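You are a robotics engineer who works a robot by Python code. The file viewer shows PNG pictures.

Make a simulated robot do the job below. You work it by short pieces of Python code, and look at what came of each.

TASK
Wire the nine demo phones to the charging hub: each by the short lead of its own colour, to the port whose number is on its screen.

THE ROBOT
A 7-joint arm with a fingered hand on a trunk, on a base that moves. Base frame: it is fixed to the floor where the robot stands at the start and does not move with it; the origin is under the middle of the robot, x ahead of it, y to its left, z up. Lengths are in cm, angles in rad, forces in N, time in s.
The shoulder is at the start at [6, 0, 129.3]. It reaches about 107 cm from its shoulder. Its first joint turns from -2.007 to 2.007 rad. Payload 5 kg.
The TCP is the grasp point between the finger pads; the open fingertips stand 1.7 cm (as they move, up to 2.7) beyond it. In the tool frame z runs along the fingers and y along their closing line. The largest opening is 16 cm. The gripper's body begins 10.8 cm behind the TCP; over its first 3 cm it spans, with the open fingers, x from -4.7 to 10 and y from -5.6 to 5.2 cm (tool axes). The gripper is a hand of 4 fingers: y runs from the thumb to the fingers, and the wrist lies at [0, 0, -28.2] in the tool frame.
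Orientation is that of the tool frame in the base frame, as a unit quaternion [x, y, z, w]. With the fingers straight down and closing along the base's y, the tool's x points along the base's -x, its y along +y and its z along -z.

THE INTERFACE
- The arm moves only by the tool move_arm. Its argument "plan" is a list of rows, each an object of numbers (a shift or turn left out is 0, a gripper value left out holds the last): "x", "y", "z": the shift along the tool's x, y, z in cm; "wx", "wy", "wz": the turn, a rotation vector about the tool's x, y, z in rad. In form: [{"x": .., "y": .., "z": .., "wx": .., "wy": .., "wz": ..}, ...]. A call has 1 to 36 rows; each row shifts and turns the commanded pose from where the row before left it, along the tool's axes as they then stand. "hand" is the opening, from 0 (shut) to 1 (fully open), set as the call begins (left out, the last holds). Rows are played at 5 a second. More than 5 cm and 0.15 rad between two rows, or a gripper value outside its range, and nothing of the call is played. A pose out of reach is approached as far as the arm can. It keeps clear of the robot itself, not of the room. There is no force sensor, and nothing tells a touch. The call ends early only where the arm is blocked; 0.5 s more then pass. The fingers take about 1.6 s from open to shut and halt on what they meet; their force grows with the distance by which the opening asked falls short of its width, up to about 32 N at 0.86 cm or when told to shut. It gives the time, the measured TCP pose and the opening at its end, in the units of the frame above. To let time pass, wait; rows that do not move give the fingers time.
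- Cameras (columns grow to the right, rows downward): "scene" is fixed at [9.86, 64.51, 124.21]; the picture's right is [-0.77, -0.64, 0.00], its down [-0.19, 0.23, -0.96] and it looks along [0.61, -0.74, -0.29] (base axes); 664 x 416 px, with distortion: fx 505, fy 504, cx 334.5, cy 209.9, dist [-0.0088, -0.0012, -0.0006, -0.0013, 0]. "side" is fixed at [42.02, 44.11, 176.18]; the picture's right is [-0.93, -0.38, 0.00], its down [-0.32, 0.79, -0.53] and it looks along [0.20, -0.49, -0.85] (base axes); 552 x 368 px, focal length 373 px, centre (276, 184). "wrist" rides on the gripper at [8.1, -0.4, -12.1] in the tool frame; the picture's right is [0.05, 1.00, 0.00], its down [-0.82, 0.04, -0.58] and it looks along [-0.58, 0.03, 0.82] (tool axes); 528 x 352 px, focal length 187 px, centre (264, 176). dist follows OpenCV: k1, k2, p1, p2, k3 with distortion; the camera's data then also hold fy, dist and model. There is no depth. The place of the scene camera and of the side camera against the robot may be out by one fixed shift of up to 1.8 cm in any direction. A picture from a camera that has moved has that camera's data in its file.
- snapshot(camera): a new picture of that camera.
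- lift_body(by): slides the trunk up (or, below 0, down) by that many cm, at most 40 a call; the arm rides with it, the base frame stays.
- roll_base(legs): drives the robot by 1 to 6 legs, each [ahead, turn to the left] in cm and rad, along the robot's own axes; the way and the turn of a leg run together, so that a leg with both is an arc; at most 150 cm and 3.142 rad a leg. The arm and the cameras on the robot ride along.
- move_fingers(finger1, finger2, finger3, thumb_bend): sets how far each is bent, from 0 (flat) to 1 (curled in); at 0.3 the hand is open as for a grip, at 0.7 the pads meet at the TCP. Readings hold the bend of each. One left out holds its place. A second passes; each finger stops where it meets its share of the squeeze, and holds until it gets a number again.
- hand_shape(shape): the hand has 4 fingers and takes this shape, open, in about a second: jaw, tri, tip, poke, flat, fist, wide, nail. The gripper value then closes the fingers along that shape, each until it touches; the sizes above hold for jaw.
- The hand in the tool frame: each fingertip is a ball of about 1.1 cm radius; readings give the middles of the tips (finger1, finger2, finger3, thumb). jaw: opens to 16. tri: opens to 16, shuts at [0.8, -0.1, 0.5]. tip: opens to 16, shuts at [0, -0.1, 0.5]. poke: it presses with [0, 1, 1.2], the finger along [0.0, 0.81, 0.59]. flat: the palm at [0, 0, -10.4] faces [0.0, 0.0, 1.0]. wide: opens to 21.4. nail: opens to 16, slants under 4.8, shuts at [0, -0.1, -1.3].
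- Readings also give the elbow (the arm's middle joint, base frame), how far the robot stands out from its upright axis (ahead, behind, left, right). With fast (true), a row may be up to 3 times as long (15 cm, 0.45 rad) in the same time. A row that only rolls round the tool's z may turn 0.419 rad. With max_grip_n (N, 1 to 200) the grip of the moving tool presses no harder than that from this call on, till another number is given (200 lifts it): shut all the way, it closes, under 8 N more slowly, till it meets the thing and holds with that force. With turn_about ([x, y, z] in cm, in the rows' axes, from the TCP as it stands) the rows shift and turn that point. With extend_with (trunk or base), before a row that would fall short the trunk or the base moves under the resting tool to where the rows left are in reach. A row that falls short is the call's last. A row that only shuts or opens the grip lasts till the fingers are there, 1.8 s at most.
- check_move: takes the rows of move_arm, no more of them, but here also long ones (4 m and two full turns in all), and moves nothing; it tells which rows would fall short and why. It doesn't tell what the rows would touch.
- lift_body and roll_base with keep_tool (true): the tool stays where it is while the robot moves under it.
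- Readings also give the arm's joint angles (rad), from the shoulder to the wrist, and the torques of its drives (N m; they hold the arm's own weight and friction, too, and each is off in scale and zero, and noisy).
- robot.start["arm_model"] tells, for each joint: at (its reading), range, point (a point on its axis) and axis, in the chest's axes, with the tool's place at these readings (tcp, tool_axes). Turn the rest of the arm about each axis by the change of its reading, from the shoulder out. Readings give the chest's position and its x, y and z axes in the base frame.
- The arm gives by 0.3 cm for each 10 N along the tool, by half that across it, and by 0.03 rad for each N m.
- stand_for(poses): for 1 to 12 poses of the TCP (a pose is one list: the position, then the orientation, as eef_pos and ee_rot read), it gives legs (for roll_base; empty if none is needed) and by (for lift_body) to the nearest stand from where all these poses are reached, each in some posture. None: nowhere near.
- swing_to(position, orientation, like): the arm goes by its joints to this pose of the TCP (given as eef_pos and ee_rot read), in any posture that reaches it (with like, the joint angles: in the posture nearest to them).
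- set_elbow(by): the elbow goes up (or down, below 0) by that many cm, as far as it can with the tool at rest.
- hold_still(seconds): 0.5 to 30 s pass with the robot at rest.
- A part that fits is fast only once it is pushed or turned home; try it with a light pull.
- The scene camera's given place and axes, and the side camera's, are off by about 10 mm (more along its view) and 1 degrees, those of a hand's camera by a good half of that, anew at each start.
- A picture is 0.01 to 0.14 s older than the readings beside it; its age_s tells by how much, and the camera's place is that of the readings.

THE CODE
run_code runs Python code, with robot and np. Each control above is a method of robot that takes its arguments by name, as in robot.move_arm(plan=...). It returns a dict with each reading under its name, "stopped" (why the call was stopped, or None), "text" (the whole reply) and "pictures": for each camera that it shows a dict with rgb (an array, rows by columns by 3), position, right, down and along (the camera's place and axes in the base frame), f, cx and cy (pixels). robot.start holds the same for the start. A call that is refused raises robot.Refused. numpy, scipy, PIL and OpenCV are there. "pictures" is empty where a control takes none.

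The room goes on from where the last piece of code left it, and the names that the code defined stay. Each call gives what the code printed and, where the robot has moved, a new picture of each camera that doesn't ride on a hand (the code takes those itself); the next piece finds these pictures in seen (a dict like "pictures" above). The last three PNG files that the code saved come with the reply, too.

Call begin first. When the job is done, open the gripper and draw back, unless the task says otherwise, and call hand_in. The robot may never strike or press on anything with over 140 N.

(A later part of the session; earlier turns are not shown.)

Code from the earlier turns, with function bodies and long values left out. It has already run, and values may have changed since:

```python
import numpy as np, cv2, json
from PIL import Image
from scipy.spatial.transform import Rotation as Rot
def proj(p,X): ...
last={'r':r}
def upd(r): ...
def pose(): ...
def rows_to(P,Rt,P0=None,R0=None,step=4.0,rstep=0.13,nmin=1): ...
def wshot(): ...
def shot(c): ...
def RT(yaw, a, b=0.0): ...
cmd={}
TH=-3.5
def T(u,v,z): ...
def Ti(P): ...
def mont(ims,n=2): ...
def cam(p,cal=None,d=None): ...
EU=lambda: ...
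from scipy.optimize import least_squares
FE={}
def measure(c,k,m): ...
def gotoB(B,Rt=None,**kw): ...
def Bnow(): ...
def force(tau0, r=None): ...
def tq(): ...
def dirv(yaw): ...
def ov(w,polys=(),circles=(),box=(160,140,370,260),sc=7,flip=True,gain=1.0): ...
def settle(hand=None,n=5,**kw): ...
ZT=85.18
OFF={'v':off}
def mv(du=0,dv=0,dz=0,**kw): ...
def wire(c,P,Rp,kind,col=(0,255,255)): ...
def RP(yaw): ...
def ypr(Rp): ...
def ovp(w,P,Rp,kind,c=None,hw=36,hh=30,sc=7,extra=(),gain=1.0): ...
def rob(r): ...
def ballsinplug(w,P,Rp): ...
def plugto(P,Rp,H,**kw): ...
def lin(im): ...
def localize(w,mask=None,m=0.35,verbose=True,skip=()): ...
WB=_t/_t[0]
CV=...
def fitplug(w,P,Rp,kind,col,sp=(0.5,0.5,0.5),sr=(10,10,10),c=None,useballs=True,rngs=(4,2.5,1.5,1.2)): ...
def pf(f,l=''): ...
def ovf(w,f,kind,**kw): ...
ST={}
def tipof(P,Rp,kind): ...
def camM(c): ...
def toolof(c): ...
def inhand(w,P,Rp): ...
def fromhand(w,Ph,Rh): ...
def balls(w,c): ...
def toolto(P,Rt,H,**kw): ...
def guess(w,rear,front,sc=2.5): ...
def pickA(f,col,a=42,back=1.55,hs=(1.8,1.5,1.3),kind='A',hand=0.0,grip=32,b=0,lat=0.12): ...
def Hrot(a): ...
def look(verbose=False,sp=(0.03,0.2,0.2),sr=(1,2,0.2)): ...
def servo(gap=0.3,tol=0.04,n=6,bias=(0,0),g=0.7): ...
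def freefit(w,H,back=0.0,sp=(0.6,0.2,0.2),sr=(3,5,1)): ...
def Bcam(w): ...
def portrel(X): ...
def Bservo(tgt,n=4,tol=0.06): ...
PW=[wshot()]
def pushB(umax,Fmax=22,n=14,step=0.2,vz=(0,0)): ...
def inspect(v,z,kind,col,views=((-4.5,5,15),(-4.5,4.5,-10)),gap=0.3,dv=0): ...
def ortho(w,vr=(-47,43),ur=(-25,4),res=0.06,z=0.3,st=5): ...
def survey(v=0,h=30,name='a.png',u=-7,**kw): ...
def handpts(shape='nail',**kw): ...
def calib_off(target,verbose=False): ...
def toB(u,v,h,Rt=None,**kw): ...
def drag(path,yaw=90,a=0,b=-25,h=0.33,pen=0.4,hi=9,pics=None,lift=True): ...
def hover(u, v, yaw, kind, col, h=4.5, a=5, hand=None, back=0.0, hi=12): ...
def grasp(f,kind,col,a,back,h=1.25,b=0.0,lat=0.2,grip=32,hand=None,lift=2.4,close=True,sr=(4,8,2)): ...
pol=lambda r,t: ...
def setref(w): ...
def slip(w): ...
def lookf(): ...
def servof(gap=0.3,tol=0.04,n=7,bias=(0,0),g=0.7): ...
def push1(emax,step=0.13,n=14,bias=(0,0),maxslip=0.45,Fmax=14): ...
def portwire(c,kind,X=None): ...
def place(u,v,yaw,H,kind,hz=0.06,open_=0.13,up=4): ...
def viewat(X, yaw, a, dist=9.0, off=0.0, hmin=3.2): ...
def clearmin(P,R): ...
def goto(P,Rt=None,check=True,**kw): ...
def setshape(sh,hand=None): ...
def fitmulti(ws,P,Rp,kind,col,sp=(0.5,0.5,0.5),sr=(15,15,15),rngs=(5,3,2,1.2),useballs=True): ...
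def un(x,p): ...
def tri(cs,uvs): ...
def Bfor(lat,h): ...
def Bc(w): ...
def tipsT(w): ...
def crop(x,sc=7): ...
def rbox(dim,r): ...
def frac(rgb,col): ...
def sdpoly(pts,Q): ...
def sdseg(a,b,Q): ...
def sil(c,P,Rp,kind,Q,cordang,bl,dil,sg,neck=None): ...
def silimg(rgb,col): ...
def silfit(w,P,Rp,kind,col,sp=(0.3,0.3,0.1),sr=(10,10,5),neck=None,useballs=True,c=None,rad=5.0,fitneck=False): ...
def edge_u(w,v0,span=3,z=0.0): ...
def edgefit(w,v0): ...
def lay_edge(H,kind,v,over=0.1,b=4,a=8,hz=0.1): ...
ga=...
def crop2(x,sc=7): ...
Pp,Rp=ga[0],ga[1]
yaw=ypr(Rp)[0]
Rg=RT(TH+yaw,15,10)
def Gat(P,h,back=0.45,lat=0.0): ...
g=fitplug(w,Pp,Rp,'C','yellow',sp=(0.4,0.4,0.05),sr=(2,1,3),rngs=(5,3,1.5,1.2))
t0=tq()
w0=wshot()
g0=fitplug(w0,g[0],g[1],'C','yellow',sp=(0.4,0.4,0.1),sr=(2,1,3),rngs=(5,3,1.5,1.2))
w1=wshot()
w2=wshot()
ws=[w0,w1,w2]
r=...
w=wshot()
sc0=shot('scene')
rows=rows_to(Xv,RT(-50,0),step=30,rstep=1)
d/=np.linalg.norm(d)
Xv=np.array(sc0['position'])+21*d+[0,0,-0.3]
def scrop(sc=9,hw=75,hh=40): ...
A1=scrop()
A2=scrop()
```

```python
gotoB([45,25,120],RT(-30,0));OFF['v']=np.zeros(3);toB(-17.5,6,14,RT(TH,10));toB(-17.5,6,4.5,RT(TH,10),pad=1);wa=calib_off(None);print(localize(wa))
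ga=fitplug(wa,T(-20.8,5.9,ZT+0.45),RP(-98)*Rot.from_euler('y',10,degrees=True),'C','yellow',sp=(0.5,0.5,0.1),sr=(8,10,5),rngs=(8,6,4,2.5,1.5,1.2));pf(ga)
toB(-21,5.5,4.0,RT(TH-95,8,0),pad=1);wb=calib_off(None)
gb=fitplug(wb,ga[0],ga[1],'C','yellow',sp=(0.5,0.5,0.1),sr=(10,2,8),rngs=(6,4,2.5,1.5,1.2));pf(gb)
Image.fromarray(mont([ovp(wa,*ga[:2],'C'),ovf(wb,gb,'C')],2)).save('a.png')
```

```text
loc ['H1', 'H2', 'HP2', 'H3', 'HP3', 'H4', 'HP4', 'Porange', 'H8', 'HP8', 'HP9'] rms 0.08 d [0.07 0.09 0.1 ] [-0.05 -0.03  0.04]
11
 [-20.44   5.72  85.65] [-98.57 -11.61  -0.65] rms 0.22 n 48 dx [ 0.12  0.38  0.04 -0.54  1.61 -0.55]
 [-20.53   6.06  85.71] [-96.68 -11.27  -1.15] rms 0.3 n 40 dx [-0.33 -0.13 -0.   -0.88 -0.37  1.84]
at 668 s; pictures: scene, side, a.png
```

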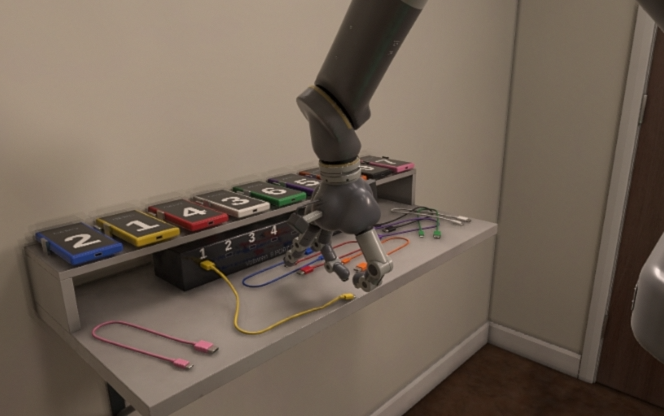

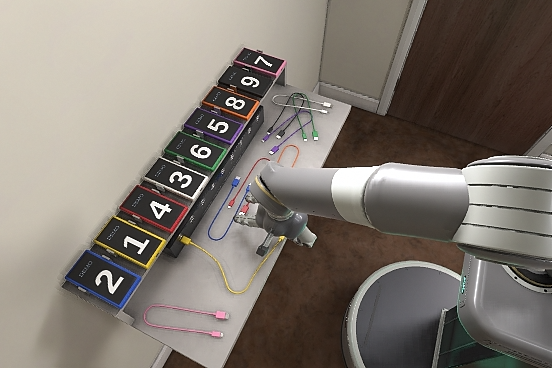

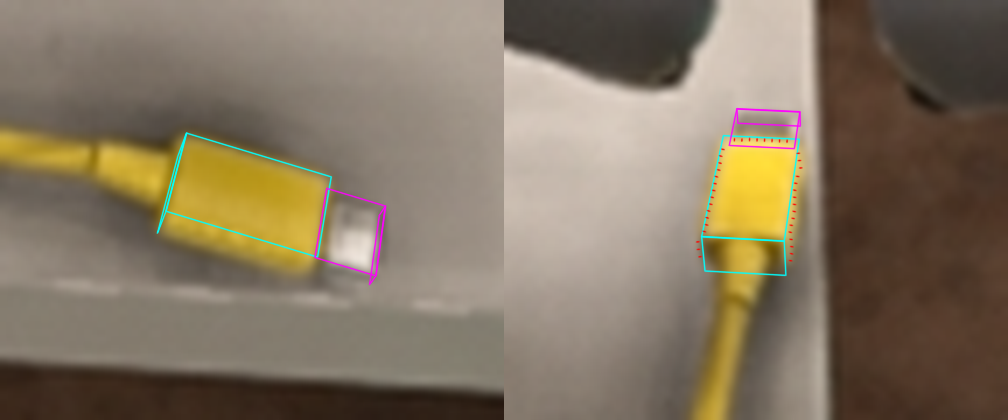

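```python
Pp,Rp=ga[0],ga[1];yaw=ypr(Rp)[0]+1;Rg=RT(TH+yaw,10,0.5);settle(0.08)
gotoB(Gat(Pp,3,0.4,0.05)-OFF['v'],Rg,step=1.5,pad=1);calib_off(None)
gotoB(Gat(Pp,2.3,0.4,0.05)-OFF['v'],Rg,step=0.7,pad=1);w=calib_off(None)
g=fitplug(w,Pp,Rp,'C','yellow',sp=(0.4,0.4,0.05),sr=(2,1,3),rngs=(5,3,1.5,1.2));pf(g)
t0=tq();gotoB(Gat(g[0],1.5,0.4,0.05)-OFF['v'],Rg,step=0.4,pad=1);w0=wshot()
g0=fitplug(w0,g[0],g[1],'C','yellow',sp=(0.4,0.4,0.1),sr=(2,1,3),rngs=(5,3,1.5,1.2));pf(g0);print(ballsinplug(w0,*g0[:2]).round(2).tolist(),tipsT(w0),force(t0))
r=settle(0.0,max_grip_n=3,n=8);w1=wshot();print(r['fingertips'],r['gripper_width'],force(t0),tipsT(w1));ws=[w0,w1]
for i in range(2):
    mv(dz=-0.2,pad=1);x=wshot();ws.append(x);print(last['r']['fingertips'],force(t0),tipsT(x))
Image.fromarray(mont([crop(x) for x in ws],4)).save('a.png')
```

```text
[-20.54   6.11  85.73] [-96.98 -11.6   -0.86] rms 0.33 n 34 dx [-0.38 -0.15  0.   -0.53 -0.03  1.55]
 [-20.59   6.17  85.75] [-96.34 -11.62  -1.04] rms 0.41 n 35 dx [-0.06 -0.05  0.02 -0.31  0.01  0.63]
[[-0.33, 1.67, 0.72], [-0.5, -1.79, 0.77]] [[-7.73, 7.64, 1.25], [-18.89, 6.17, 1.31], [-8.66, 1.78, 2.36], [-22.32, 6.69, 1.46]] [ 0.36 -0.75  0.69]
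[[2.93, 11.52, -0.66], [-0.02, 1.2, -1.15], [-3.01, 10.96, -0.51], [0.06, -1.45, -1.27]] 0.14 [-1.41 -1.04 -3.98] [[-8.63, 7.63, 0.61], [-19.26, 6.26, 1.37], [-10.01, 1.89, 1.46], [-21.87, 6.72, 1.42]]
[[2.93, 11.52, -0.66], [-0.02, 1.2, -1.15], [-3.01, 10.96, -0.51], [0.06, -1.45, -1.27]] [-1.17 -1.44 -3.99] [[-8.65, 7.51, 0.56], [-19.28, 6.11, 1.28], [-10.02, 1.77, 1.4], [-21.89, 6.57, 1.31]]
[[2.93, 11.52, -0.66], [-0.02, 1.2, -1.15], [-3.01, 10.96, -0.51], [0.06, -1.45, -1.27]] [ 0.28 -1.11 -6.55] [[-8.72, 7.75, 0.5], [-19.35, 6.36, 1.19], [-10.1, 2.0, 1.33], [-21.96, 6.82, 1.22]]
at 677 s; pictures: scene, side, a.png
```

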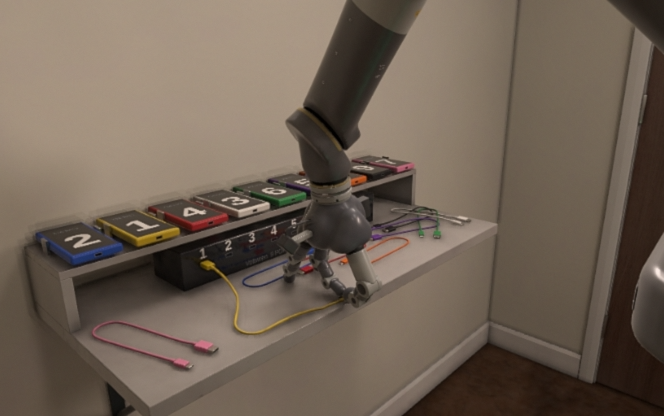

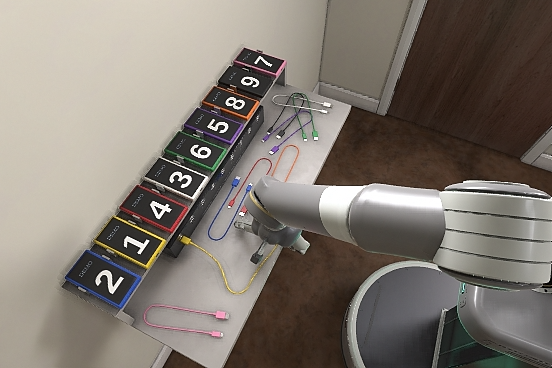

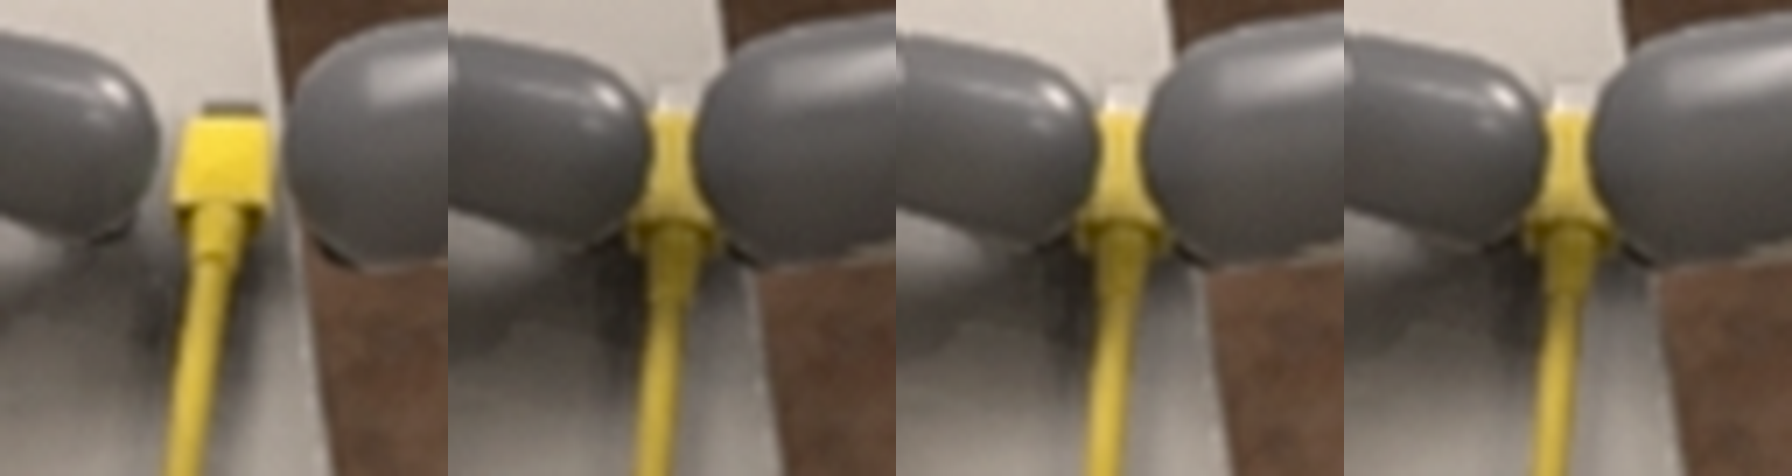

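```python
wt=ws[-1]
mv(dz=2.0,step=0.7,pad=1);x1=wshot()
r=settle(0.0,max_grip_n=8);x2=wshot();print(r['fingertips'])
r=settle(0.0,max_grip_n=14);x3=wshot();print(r['fingertips'])
robot.move_fingers(finger1=0,finger3=0);r=upd(robot.hold_still(seconds=3));print(r['fingertips'],r['bend']);x4=wshot()
Image.fromarray(mont([ov(x,box=(246,138,290,186),sc=9,gain=1.0) for x in (x1,x2,x3,x4)],4)).save('z1.png')
p=Ti(Bc(wt));P=Bc(wt)+0.4*dirv(yaw);P[2]=ZT+0.29
fb=silfit(wt,P,RP(yaw),'C','yellow',sp=(0.4,0.3,0.02),sr=(4,3,4));pf(fb);print(fb[2]['sd'],fb[2]['x'],ballsinplug(wt,*fb[:2]).round(2).tolist())
H=inhand(wt,*fb[:2]);print(H[0])
Image.fromarray(np.hstack([fb[2]['img'],ovp(wt,*fb[:2],'C',hw=30,hh=30),ovp(x4,*fromhand(x4,*H),'C',hw=30,hh=30)])).save('z2.png')
```

```text
[[3.0, 9.5, 0.55], [0.01, 1.12, -1.18], [-2.94, 9.63, 0.32], [0.09, -1.41, -1.21]]
[[3.03, 9.37, 0.47], [0.01, 1.12, -1.18], [-3.03, 9.44, 0.38], [0.01, -1.5, -1.37]]
[[3.01, 11.23, -0.48], [0.01, 1.12, -1.18], [-3.0, 11.71, -0.92], [0.01, -1.5, -1.37]] [0.1, 0.74, 0.08, 0.61]
 [-20.62   6.29  85.47] [-97.33  -3.26  -0.68] rms 0.079 n 969 dx [-0.11  0.    0.   -0.69  3.26  0.26]
[0.02 0.01 0.02 1.69 0.97 0.56] [ 0.07  0.51  0.4  -0.07  0.06 -0.09 -0.37 -0.03  0.13  1.26 -0.07 -0.    0.    0.  ] [[-0.29, 1.24, 0.9], [-0.41, -1.41, 0.89]]
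[-0.12 -0.08 -0.26]
at 686 s; pictures: scene, side, z1.png, z2.png
```

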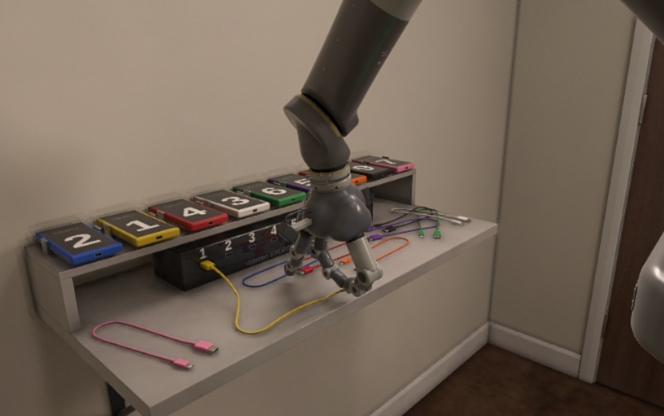

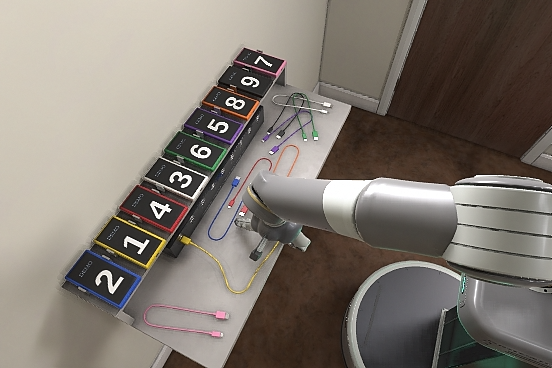

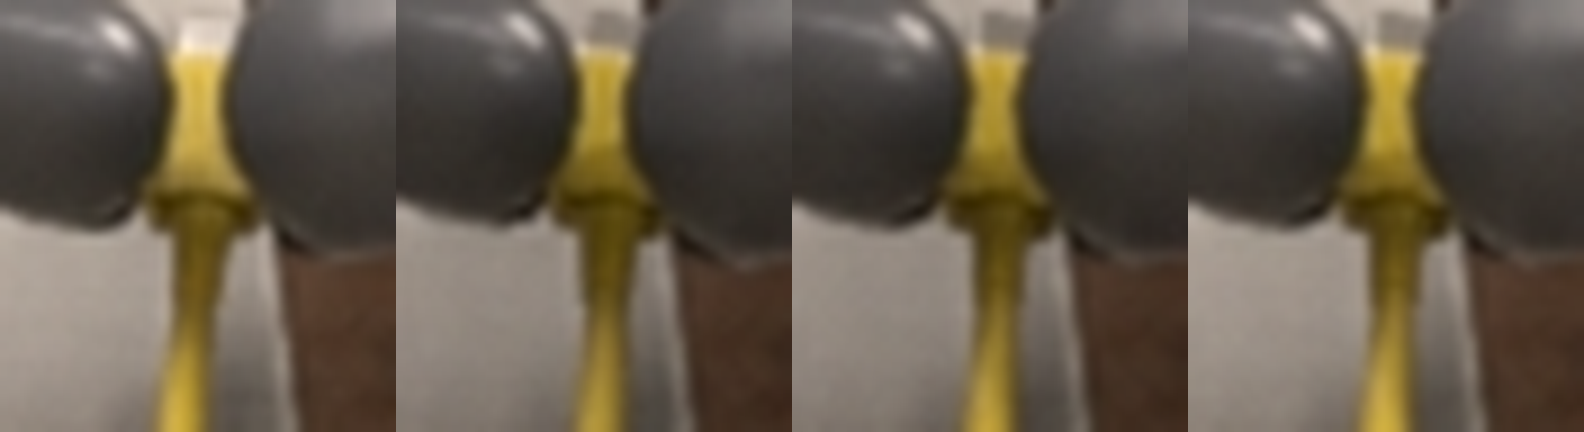

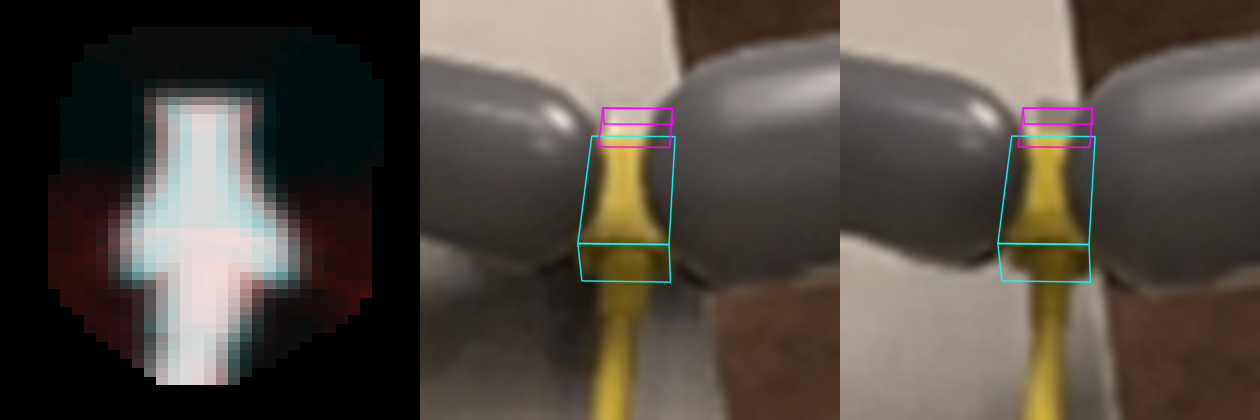

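```python
for i in range(3):
    r=upd(robot.move_fingers(finger1=0.0,finger3=0.0));print(r['fingertips'],r['bend'])
    if r['fingertips'][2][1]>12.3: break
x4=wshot()
g=silfit(x4,*fromhand(x4,*H),'C','yellow',sp=(0.2,0.2,0.01),sr=(5,0.3,5));pf(g);H=inhand(x4,*g[:2])
# pitch as it lay on the table
R0=toolof(cam(wt))[1]*H[1];y_=ypr(R0);print('ypr at table',y_);H=(H[0],toolof(cam(wt))[1].inv()*RP(y_[0])*Rot.from_euler('x',y_[2],degrees=True))
ST['H']=H;Rt=RP(0)*H[1].inv();print('tool',(RT(TH,0).inv()*Rt).as_rotvec(degrees=True))
toB(-17,10,7,RT(TH-50,10),step=2.5,rstep=0.1);toB(-11,20,11.5,Rt,step=2.5,rstep=0.1)
plugto(ST['port']-(1.56+2.0)*EU(),RP(0),H,step=2,pad=1);w=calib_off(None)
print(last['r']['fingertips']);w,e=lookf();print(e,ypr(ST['f'][1]),ST['nloc'])
c=cam(w);Image.fromarray(np.hstack([ov(w,box=(234,112,294,192),sc=8),ov(w,wire(c,*ST['f'][:2],'C')+portwire(c,'C'),box=(234,112,294,192),sc=8)])).save('z1.png')
```

```text
[[3.02, 11.82, -0.88], [0.01, 1.12, -1.18], [-3.01, 12.36, -1.48], [0.01, -1.5, -1.37]] [0.07, 0.74, 0.02, 0.61]
 [-20.77   6.07  87.29] [-95.46  -3.05  -2.72] rms 0.096 n 946 dx [ 0.13 -0.05  0.   -1.26  0.04  1.88]
ypr at table [-95.45  -3.34  -1.84]
tool [-3.22 -9.62  2.67]
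[[3.02, 11.82, -0.88], [0.01, 1.12, -1.18], [-3.01, 12.47, -1.5], [0.01, -1.5, -1.37]]
[-1.96 -0.07  0.11] [0.11 0.46 0.03] 6
at 693 s; pictures: scene, side, z1.png
```

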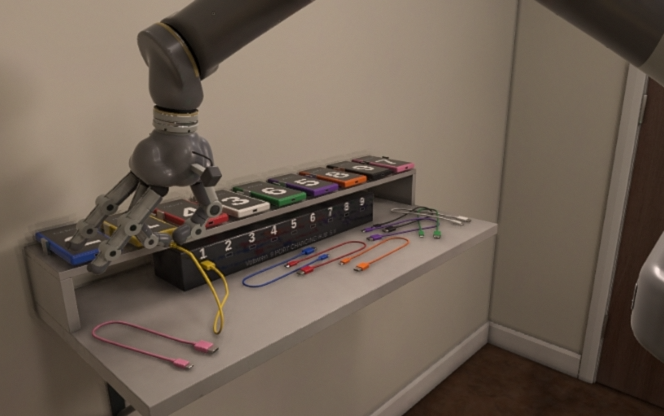

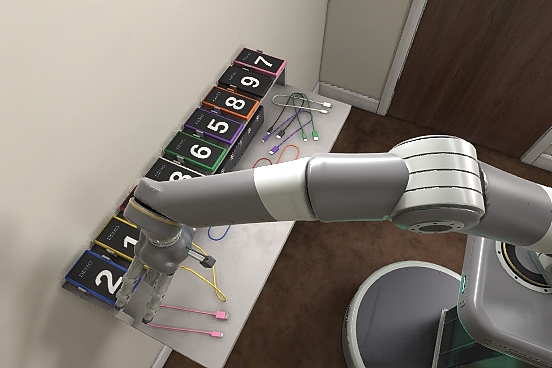

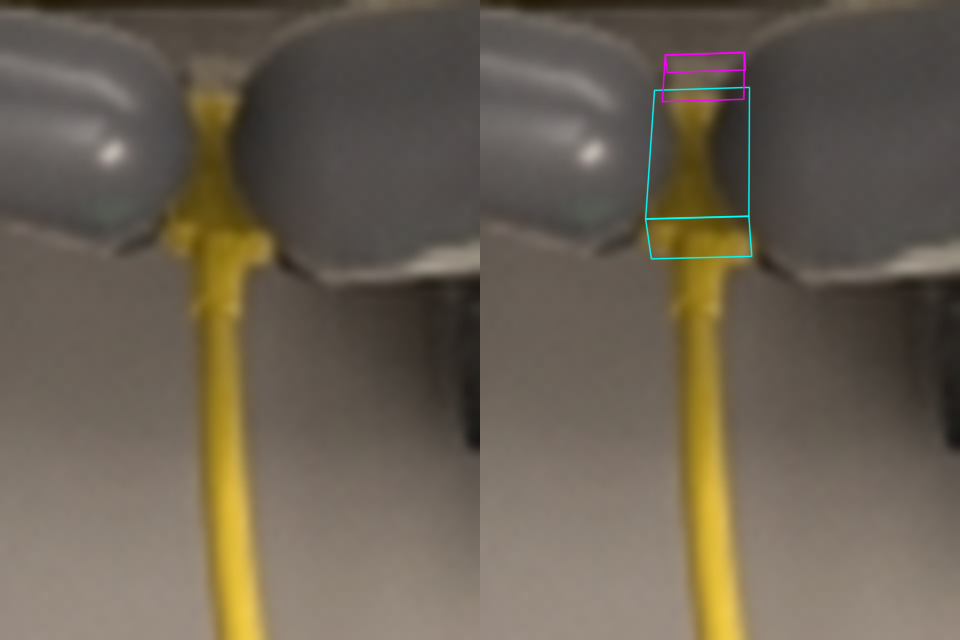

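```python
def silimg(rgb,col):
    if col in('white','black'):
        l=np.sqrt((lin(rgb.astype(np.float32))/WB).mean(2));return l if col=='white' else -l
    if SIL['m']=='frac': return frac(rgb,col)
    l=np.sqrt(lin(rgb.astype(np.float32))/WB);return l@np.array(CV[col])
SIL={'m':'frac'};ims=[]
for m in('frac','gam'):
    SIL['m']=m;g=silfit(w,*fromhand(w,*H),'C','yellow',sp=(0.2,0.2,0.01),sr=(10,3,5));pf(g,m);print(g[2]['sd'],g[2]['x'])
    ims+=[g[2]['img'],ovp(w,*g[:2],'C',hw=21,hh=21,sc=10,gain=1.3)]
z=ov(w,box=(254,144,280,170),sc=16,gain=1.4);z=cv2.resize(z,(420,420))
zz=cv2.resize(np.ascontiguousarray(w['rgb'][144:170,254:280][::-1,::-1]),(420,420),interpolation=cv2.INTER_NEAREST)
Image.fromarray(mont(ims[:2]+[z]+ims[2:]+[np.uint8(np.clip(zz*1.5,0,255))],3)).save('z1.png')
```

```text
frac [-2.34 25.56 95.86] [-2.41  6.11 -9.14] rms 0.073 n 959 dx [-0.06 -0.06  0.   -9.3  -5.43 -2.96]
[0.01 0.02 0.01 2.72 1.26 0.78] [-0.08  0.48  0.53 -0.02  0.06 -0.98 -0.56  0.14  1.13 -0.93  0.13 -0.    0.   -0.  ]
gam [-2.32 25.57 95.86] [-1.32  2.14  7.67] rms 0.087 n 959 dx [-0.05 -0.05  0.    7.62 -1.77 -1.31]
[0.01 0.02 0.01 2.36 1.14 0.7 ] [-0.05  0.09  0.58  0.09  0.04 -1.29 -1.15  0.32  1.88 -1.32  0.05 -0.    0.   -0.  ]
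at 693 s; pictures: z1.png
```

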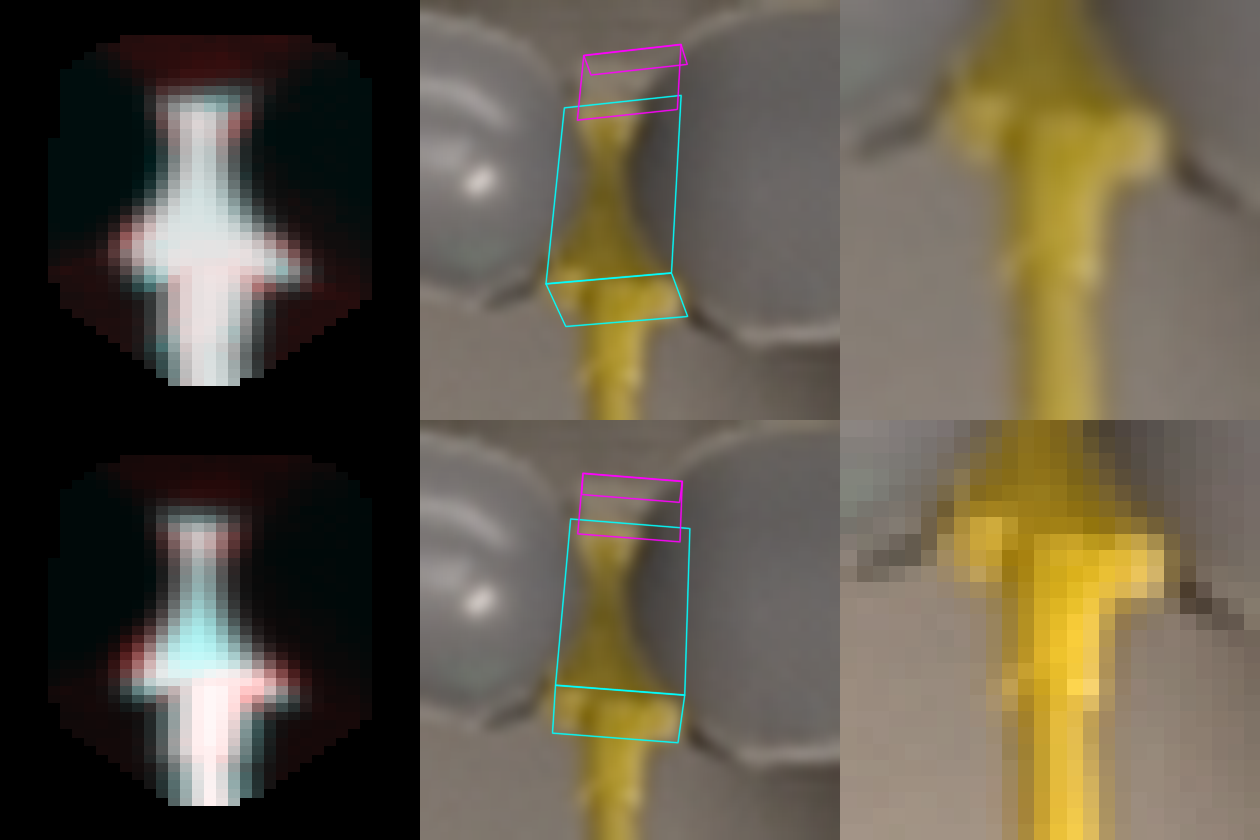

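```python
SIL['m']='gam';g=silfit(w,*fromhand(w,*H),'C','yellow',sp=(0.2,0.2,0.01),sr=(10,0.3,5));pf(g)
H=inhand(w,g[0],RP(0)*Rot.from_euler('x',12,degrees=True));ST['H']=H
Rt=Rot.from_rotvec(np.radians(-3.0)*EU())*cmd['R']
toolto(ST['port']-(1.56+1.2)*EU(),Rt,H,pad=1);w=calib_off(None);setref(w)
print(tipsT(w))
servof(gap=0.55,bias=(0,0.12));w=ST['w'];c=cam(w)
im0=ov(w,wire(c,*ST['f'][:2],'C')+portwire(c,'C'),box=(240,130,290,190),sc=7,gain=1.2);im1=ov(w,box=(240,130,290,190),sc=7,gain=1.2)
Image.fromarray(np.hstack([im0,im1])).save('z1.png')
push1(0.5,step=0.13,n=9,bias=(0,0.12),maxslip=0.12)
```

```text
[-2.35 25.58 95.86] [-0.69  0.39 20.63] rms 0.084 n 959 dx [-0.08 -0.03  0.   20.59 -0.07 -0.8 ]
[[-4.16, 37.74, 10.78], [-1.69, 26.92, 11.48], [1.69, 38.13, 12.45], [-1.83, 24.3, 11.64]]
servo 1 [-0.644, -0.015, 0.11] ypr [-0.05 -0.13  9.14] nloc 7 slip px [-0.02 -0.03  1.  ]
0 e [-0.53 -0.02  0.06] slip px [ 0.01 -0.05  1.  ] cm 0.00 -> depth -0.53 F [-0.37 -0.34 -0.27] 7
1 e [-0.39  0.08  0.06] slip px [0.01 0.01 0.99] cm -0.00 -> depth -0.39 F [1.87 0.01 0.55] 7
2 e [-0.36  0.09  0.06] slip px [-0.05 -0.04  0.99] cm 0.00 -> depth -0.36 F [ 3.8  -0.05 -0.94] 7
3 e [-0.35  0.08  0.09] slip px [ 0.   -0.06  0.99] cm 0.01 -> depth -0.35 F [ 7.69  0.87 -0.28] 8
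4 e [-0.19 -0.01  0.24] slip px [-0.22 -0.74  0.96] cm 0.07 -> depth -0.26 F [ 5.76 -0.22 -0.78] 8
5 e [ 0.02 -0.1   0.23] slip px [-0.41 -2.4   0.91] cm 0.22 -> depth -0.21 F [ 3.41 -0.47 -1.25] 8
at 697 s; pictures: scene, side, z1.png, a.png
```

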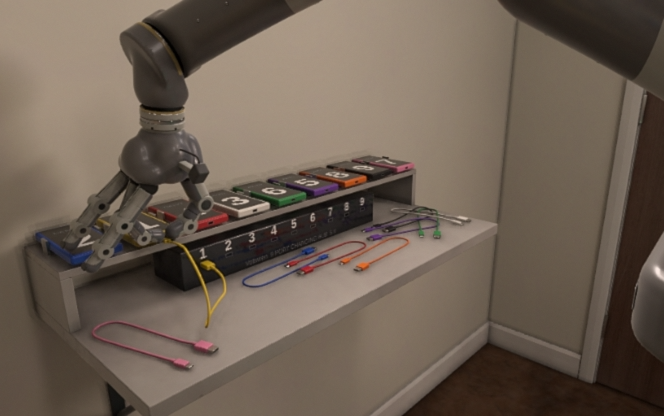

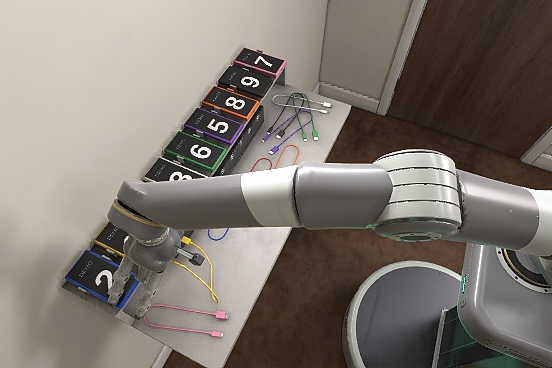

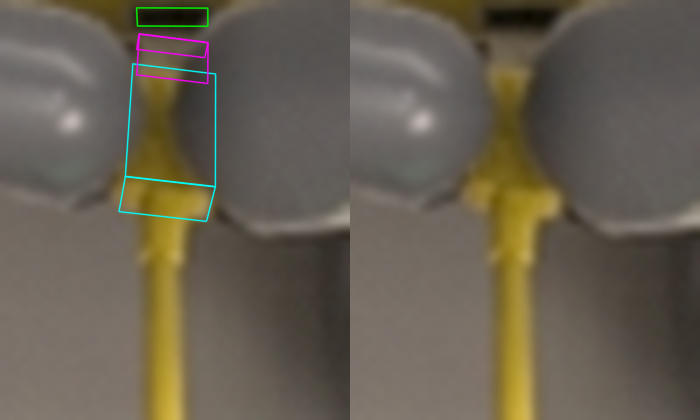

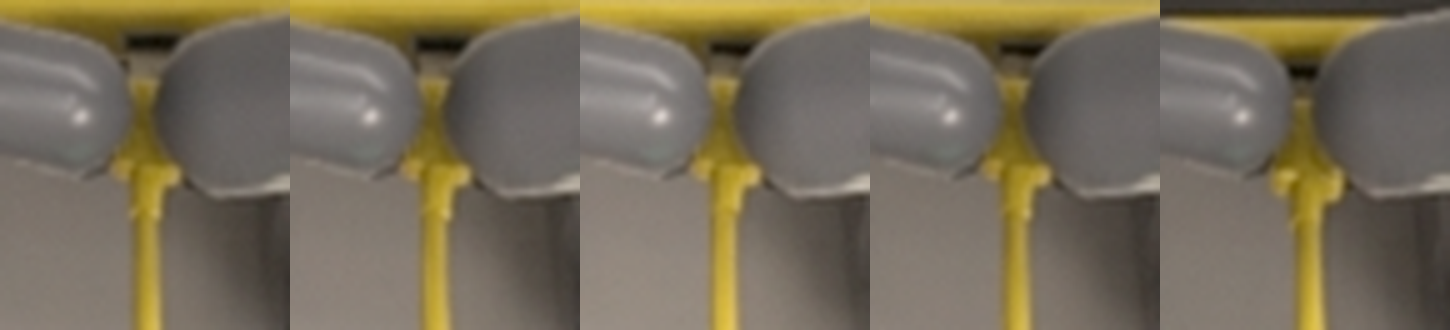

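```python
wc=ST['w'];w3=PW[3]
mv(-0.7,0,0,pad=1);w,e=lookf();print(e,slip(w))
def alongray(H,w,du):
    # shift the plug along the camera ray through its tip, so that the tip is du farther ahead
    P,Rq=fromhand(w,*H);t=tipof(P,Rq,ST['kind']);d=t-cam(w)['position'];d=d/(d@EU())*du;return inhand(w,P+d,Rq)
H2=alongray(H,w3,0.38);print(H[0],H2[0])
ims=[]
for x in (w3,wc,w):
    c=cam(x);ims.append(ov(x,box=(246,136,286,186),sc=11,gain=1.3))
for x in (w3,wc,w):
    c=cam(x);ims.append(ov(x,wire(c,*fromhand(x,*H2),'C')+portwire(c,'C'),box=(246,136,286,186),sc=11,gain=1.3))
Image.fromarray(mont(ims,3)).save('z1.png')
```

```text
[-0.47 -0.25  0.06] [-0.39 -2.47  0.92]
[-0.17 -0.16 -0.25] [-0.48 -0.13  0.16]
at 698 s; pictures: scene, side, z1.png
```

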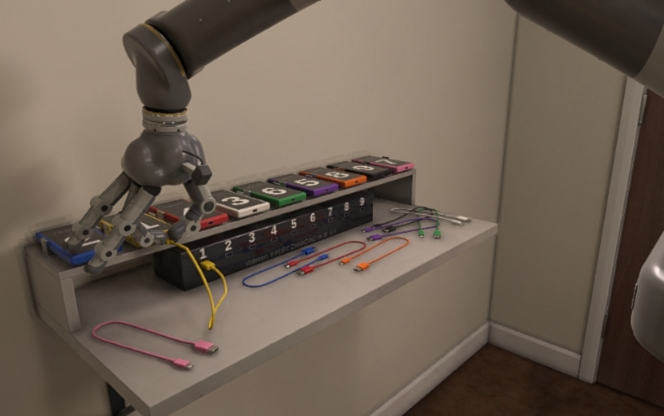

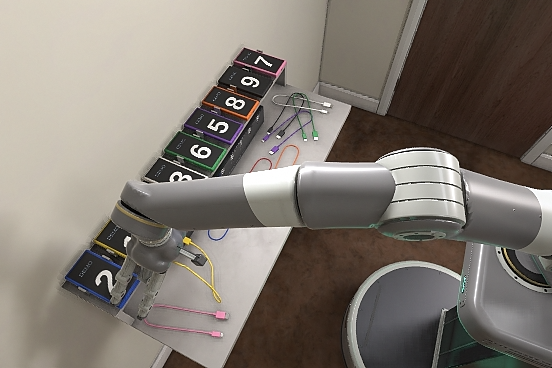

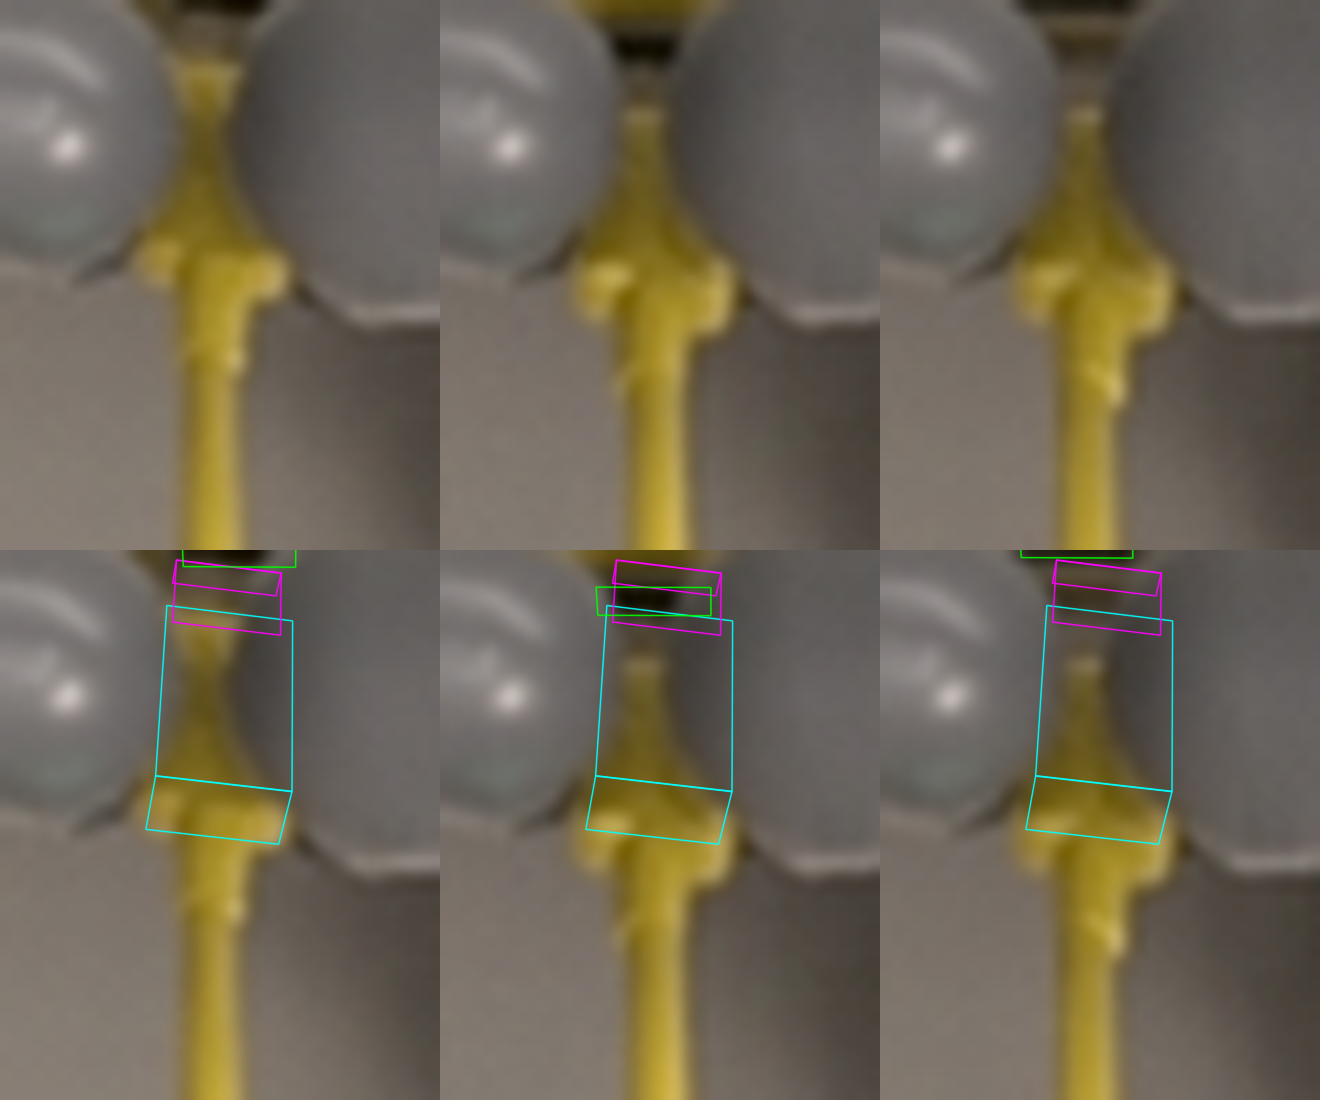

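```python
s=shot('scene');s2=shot('side')
u,v=np.int32(proj(s,ST['port']));A=np.array(Image.fromarray(np.uint8(255*(s['rgb'][v-25:v+30,u-25:u+45]/255.)**0.7)).resize((70*12,55*12),Image.LANCZOS))
u,v=np.int32(proj(s2,ST['port']));B=np.array(Image.fromarray(s2['rgb'][v-25:v+30,u-25:u+35]).resize((60*12,55*12),Image.LANCZOS))
Image.fromarray(np.hstack([A,B])).save('z1.png')
print({k:(v if not hasattr(v,'shape') or v.size<5 else v.shape) for k,v in FE['Pred'].items()})
```

```text
{'X': array([78.57, 16.19, 95.75]), 'pl': 'f', 'hw': (0.9, 0.45), 'tm': (31, 61)}
at 698 s; pictures: z1.png
```

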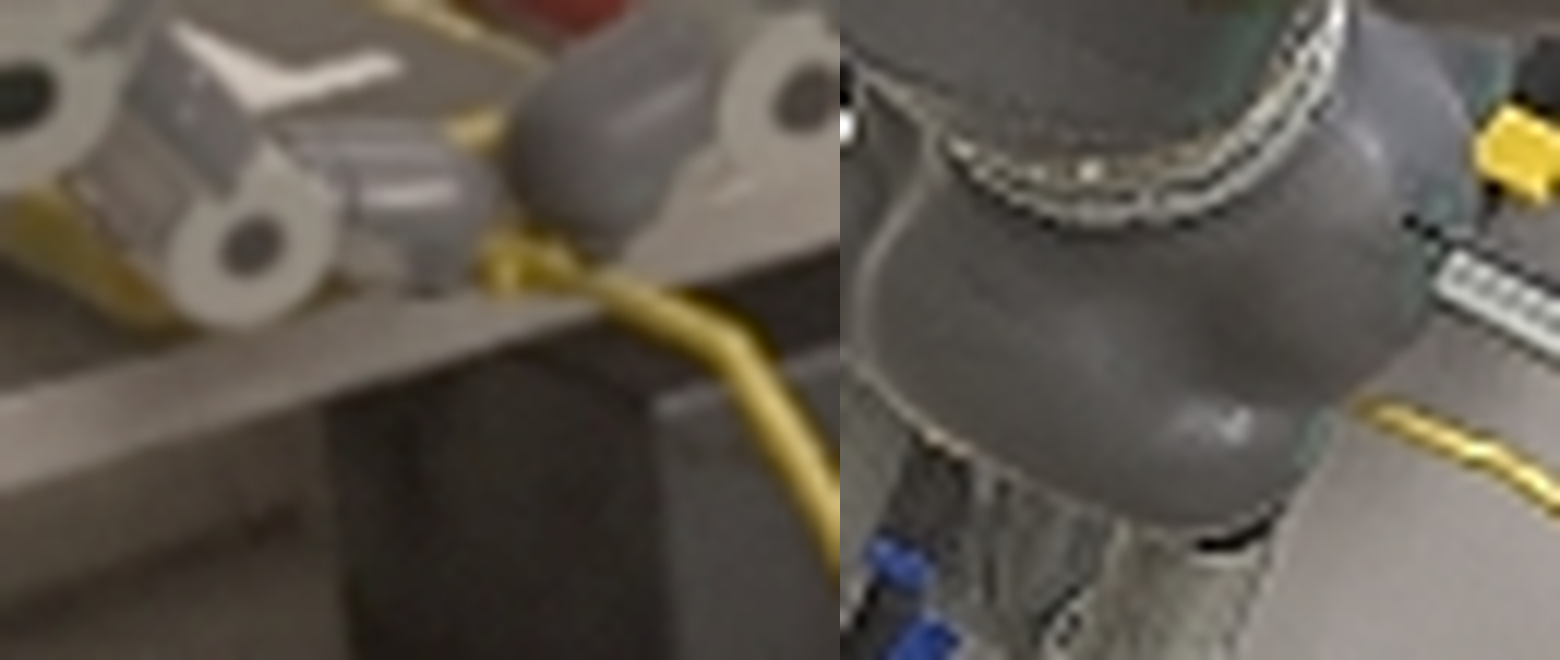

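```python
def scam(s,d=None):
    K=np.array([[s['f'],0,s['cx']-0.5],[0,s['fy'],s['cy']-0.5],[0,0,1]]);rgb=cv2.undistort(s['rgb'],K,np.array(s['dist']))
    M=np.stack([s['right'],s['down'],s['along']],1);U,_,Vt=np.linalg.svd(M);M=U@Vt;d=SC['d'] if d is None else d
    M=Rot.from_rotvec(d[3:]).as_matrix()@M
    return dict(position=np.array(s['position'])+d[:3],right=M[:,0],down=M[:,1],along=M[:,2],f=s['f'],fy=s['fy'],cx=s['cx'],cy=s['cy'],rgb=rgb)
SC={'d':np.zeros(6)};c0=scam(sc0)
# first guess from the red phone's port and hub digit 9 / pink port, read off the picture
im=np.array(Image.fromarray(c0['rgb'][140:300,20:440]).resize((1680,640),Image.LANCZOS))
for k,f in FE.items():
    if k[0]!='D': cv2.circle(im,tuple(np.int32((proj(c0,f['X'])-[20,140])*4)),3,(0,255,0),-1)
Image.fromarray(im).save('z1.png')
```

```text
at 698 s; pictures: z1.png
```

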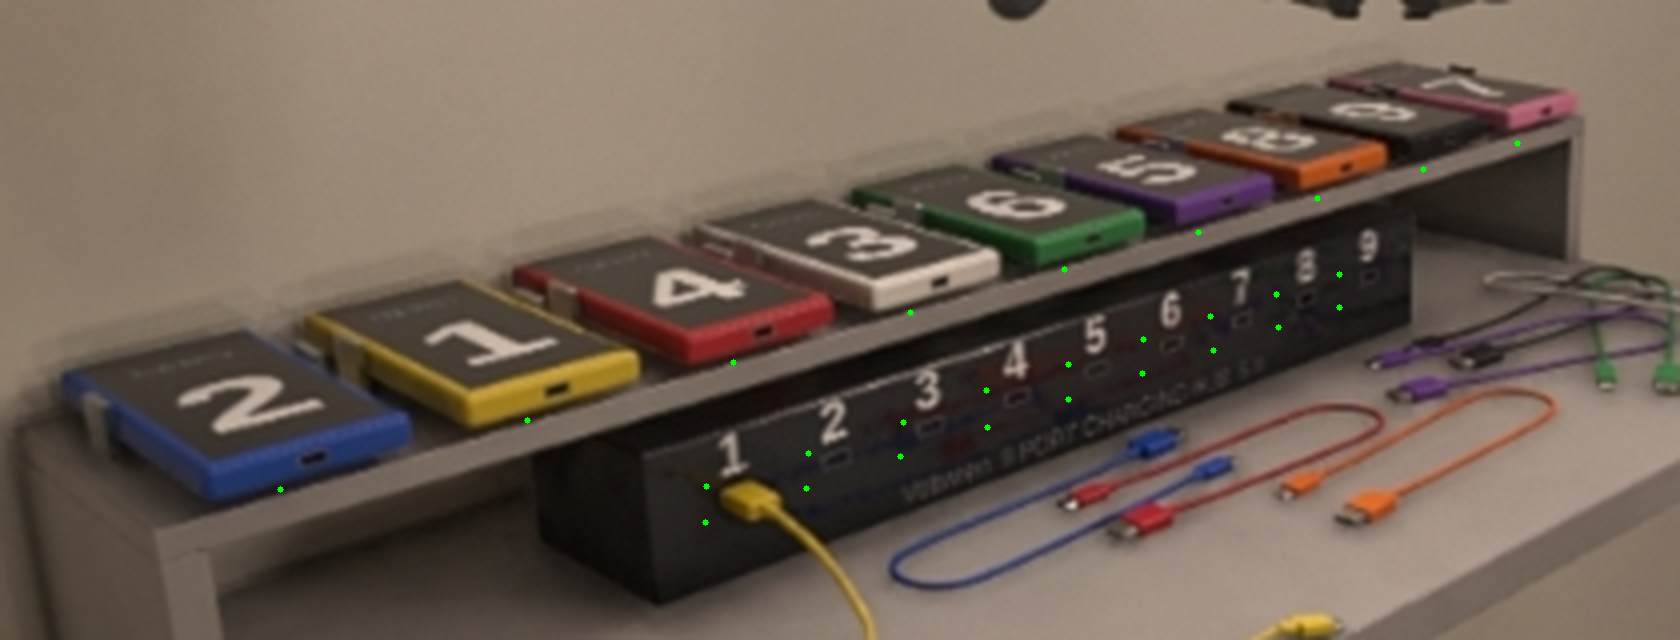

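```python
man={'Pblue':(313,458),'Pyellow':(557,389),'Pred':(763,331),'Pwhite':(939,281),'Pgreen':(1094,238),'Ppurple':(1228,201),'Porange':(1347,167),'Ppink':(1547,111),'HP2':(837,458),'HP4':(1017,397),'HP6':(1172,343),'HP9':(1369,276)}
sig=np.array([1,1,1,.02,.02,.02])
def pnp(X,UV,s=0.15):
    cz=lambda y:dict(scam0(y*sig))
    so=least_squares(lambda y:np.concatenate([rob((proj(cz(y),X)-UV).ravel()/s),y]),SC['d']/sig);SC['d']=so.x*sig;return proj(cz(so.x),X)-UV
def scam0(d):
    M=np.stack([sc0['right'],sc0['down'],sc0['along']],1);U,_,Vt=np.linalg.svd(M);M=Rot.from_rotvec(d[3:]).as_matrix()@U@Vt
    return dict(position=np.array(sc0['position'])+d[:3],right=M[:,0],down=M[:,1],along=M[:,2],f=sc0['f'],fy=sc0['fy'],cx=sc0['cx'],cy=sc0['cy'])
e=pnp(np.array([FE[k]['X'] for k in man]),np.array([np.array(p)/4+[20,140]+0.125 for p in man.values()]),3);e=pnp(np.array([FE[k]['X'] for k in man]),np.array([np.array(p)/4+[20,140]+0.125 for p in man.values()]),0.25);print(e.round(2).tolist(),SC)
c0=scam(sc0);ob={}
for k in FE:
    if k in('HP1','Pblack') or k[0]=='D': continue
    o=measure(c0,k,0.3)
    if o: print(k,(o[0]-proj(c0,FE[k]['X'])).round(2),round(float(o[1]),2),end='; ')
    if o and o[1]>0.7: ob[k]=o[0]
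e=pnp(np.array([FE[k]['X'] for k in ob]),np.array(list(ob.values())));print('\n',np.sqrt((e**2).mean()),SC)
def sov(s,polys,X,hw=22,hh=16,sc=18,gain=1.4):
    c=scam(s);u,v=np.int32(proj(c,X));return ov(c,polys(c),box=(u-hw,v-hh,u+hw,v+hh),sc=sc,flip=False,gain=gain)
def ballc(c,w):
    p,R=toolof(cam(w));out=[];t=np.linspace(0,6.29,30)
    for tp,rr in zip(w['tips'][[1,3]],(1.0,1.2)):
        X=p+R.apply(tp);out.append((proj(c,X)+c['f']*rr/((X-c['position'])@c['along'])*np.stack([np.cos(t),np.sin(t)],1),(255,255,0)))
    return out
ims=[]
for Hh in(H,H2):
    P,Rq=fromhand(w,*Hh);P=P-0.33*EU();ims.append(sov(s,lambda c:wire(c,P,Rq,'C')+portwire(c,'C')+ballc(c,w),P))
Image.fromarray(np.hstack(ims)).save('z1.png')
```

```text
[[-0.07, 0.06], [0.1, -0.02], [-0.0, -0.02], [0.17, 0.12], [-0.16, 0.06], [-0.08, -0.12], [-0.07, 0.03], [0.08, -0.0], [-0.06, -0.1], [0.03, -0.15], [0.07, 0.05], [-0.02, 0.07]] {'d': array([ 0.56, -0.12, -0.48,  0.01,  0.  ,  0.01])}
H1 [-0.01  0.15] 0.97; Pblue [ 0.25 -0.1 ] 0.85; H2 [-0.01  0.12] 0.96; HP2 [-0.13  0.19] 0.57; Pyellow [-0.15  0.11] 0.92; H3 [-0.1   0.16] 0.95; HP3 [-0.09  0.11] 0.66; Pred [-0.06  0.16] 0.85; H4 [-0.01 -0.02] 0.91; HP4 [-0.17  0.18] 0.63; Pwhite [-0.03  0.06] 0.87; H5 [-0.15  0.09] 0.95; HP5 [-0.41  0.17] 0.64; Pgreen [-0.13  0.05] 0.79; H6 [-0.18  0.08] 0.9; HP6 [-0.22  0.21] 0.58; Ppurple [-0.09 -0.04] 0.65; H7 [-0.06 -0.02] 0.9; HP7 [-0.15  0.04] 0.66; Porange [-0.2   0.02] 0.82; H8 [-0.19  0.08] 0.86; HP8 [-0.47  0.15] 0.42; H9 [-0.16  0.13] 0.75; HP9 [ 0.04 -0.01] 0.45; Ppink [-0.33 -0.05] 0.72; 
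 0.07359713097514739 {'d': array([ 0.39, -0.04, -0.62,  0.01,  0.  ,  0.01])}
at 698 s; pictures: z1.png
```

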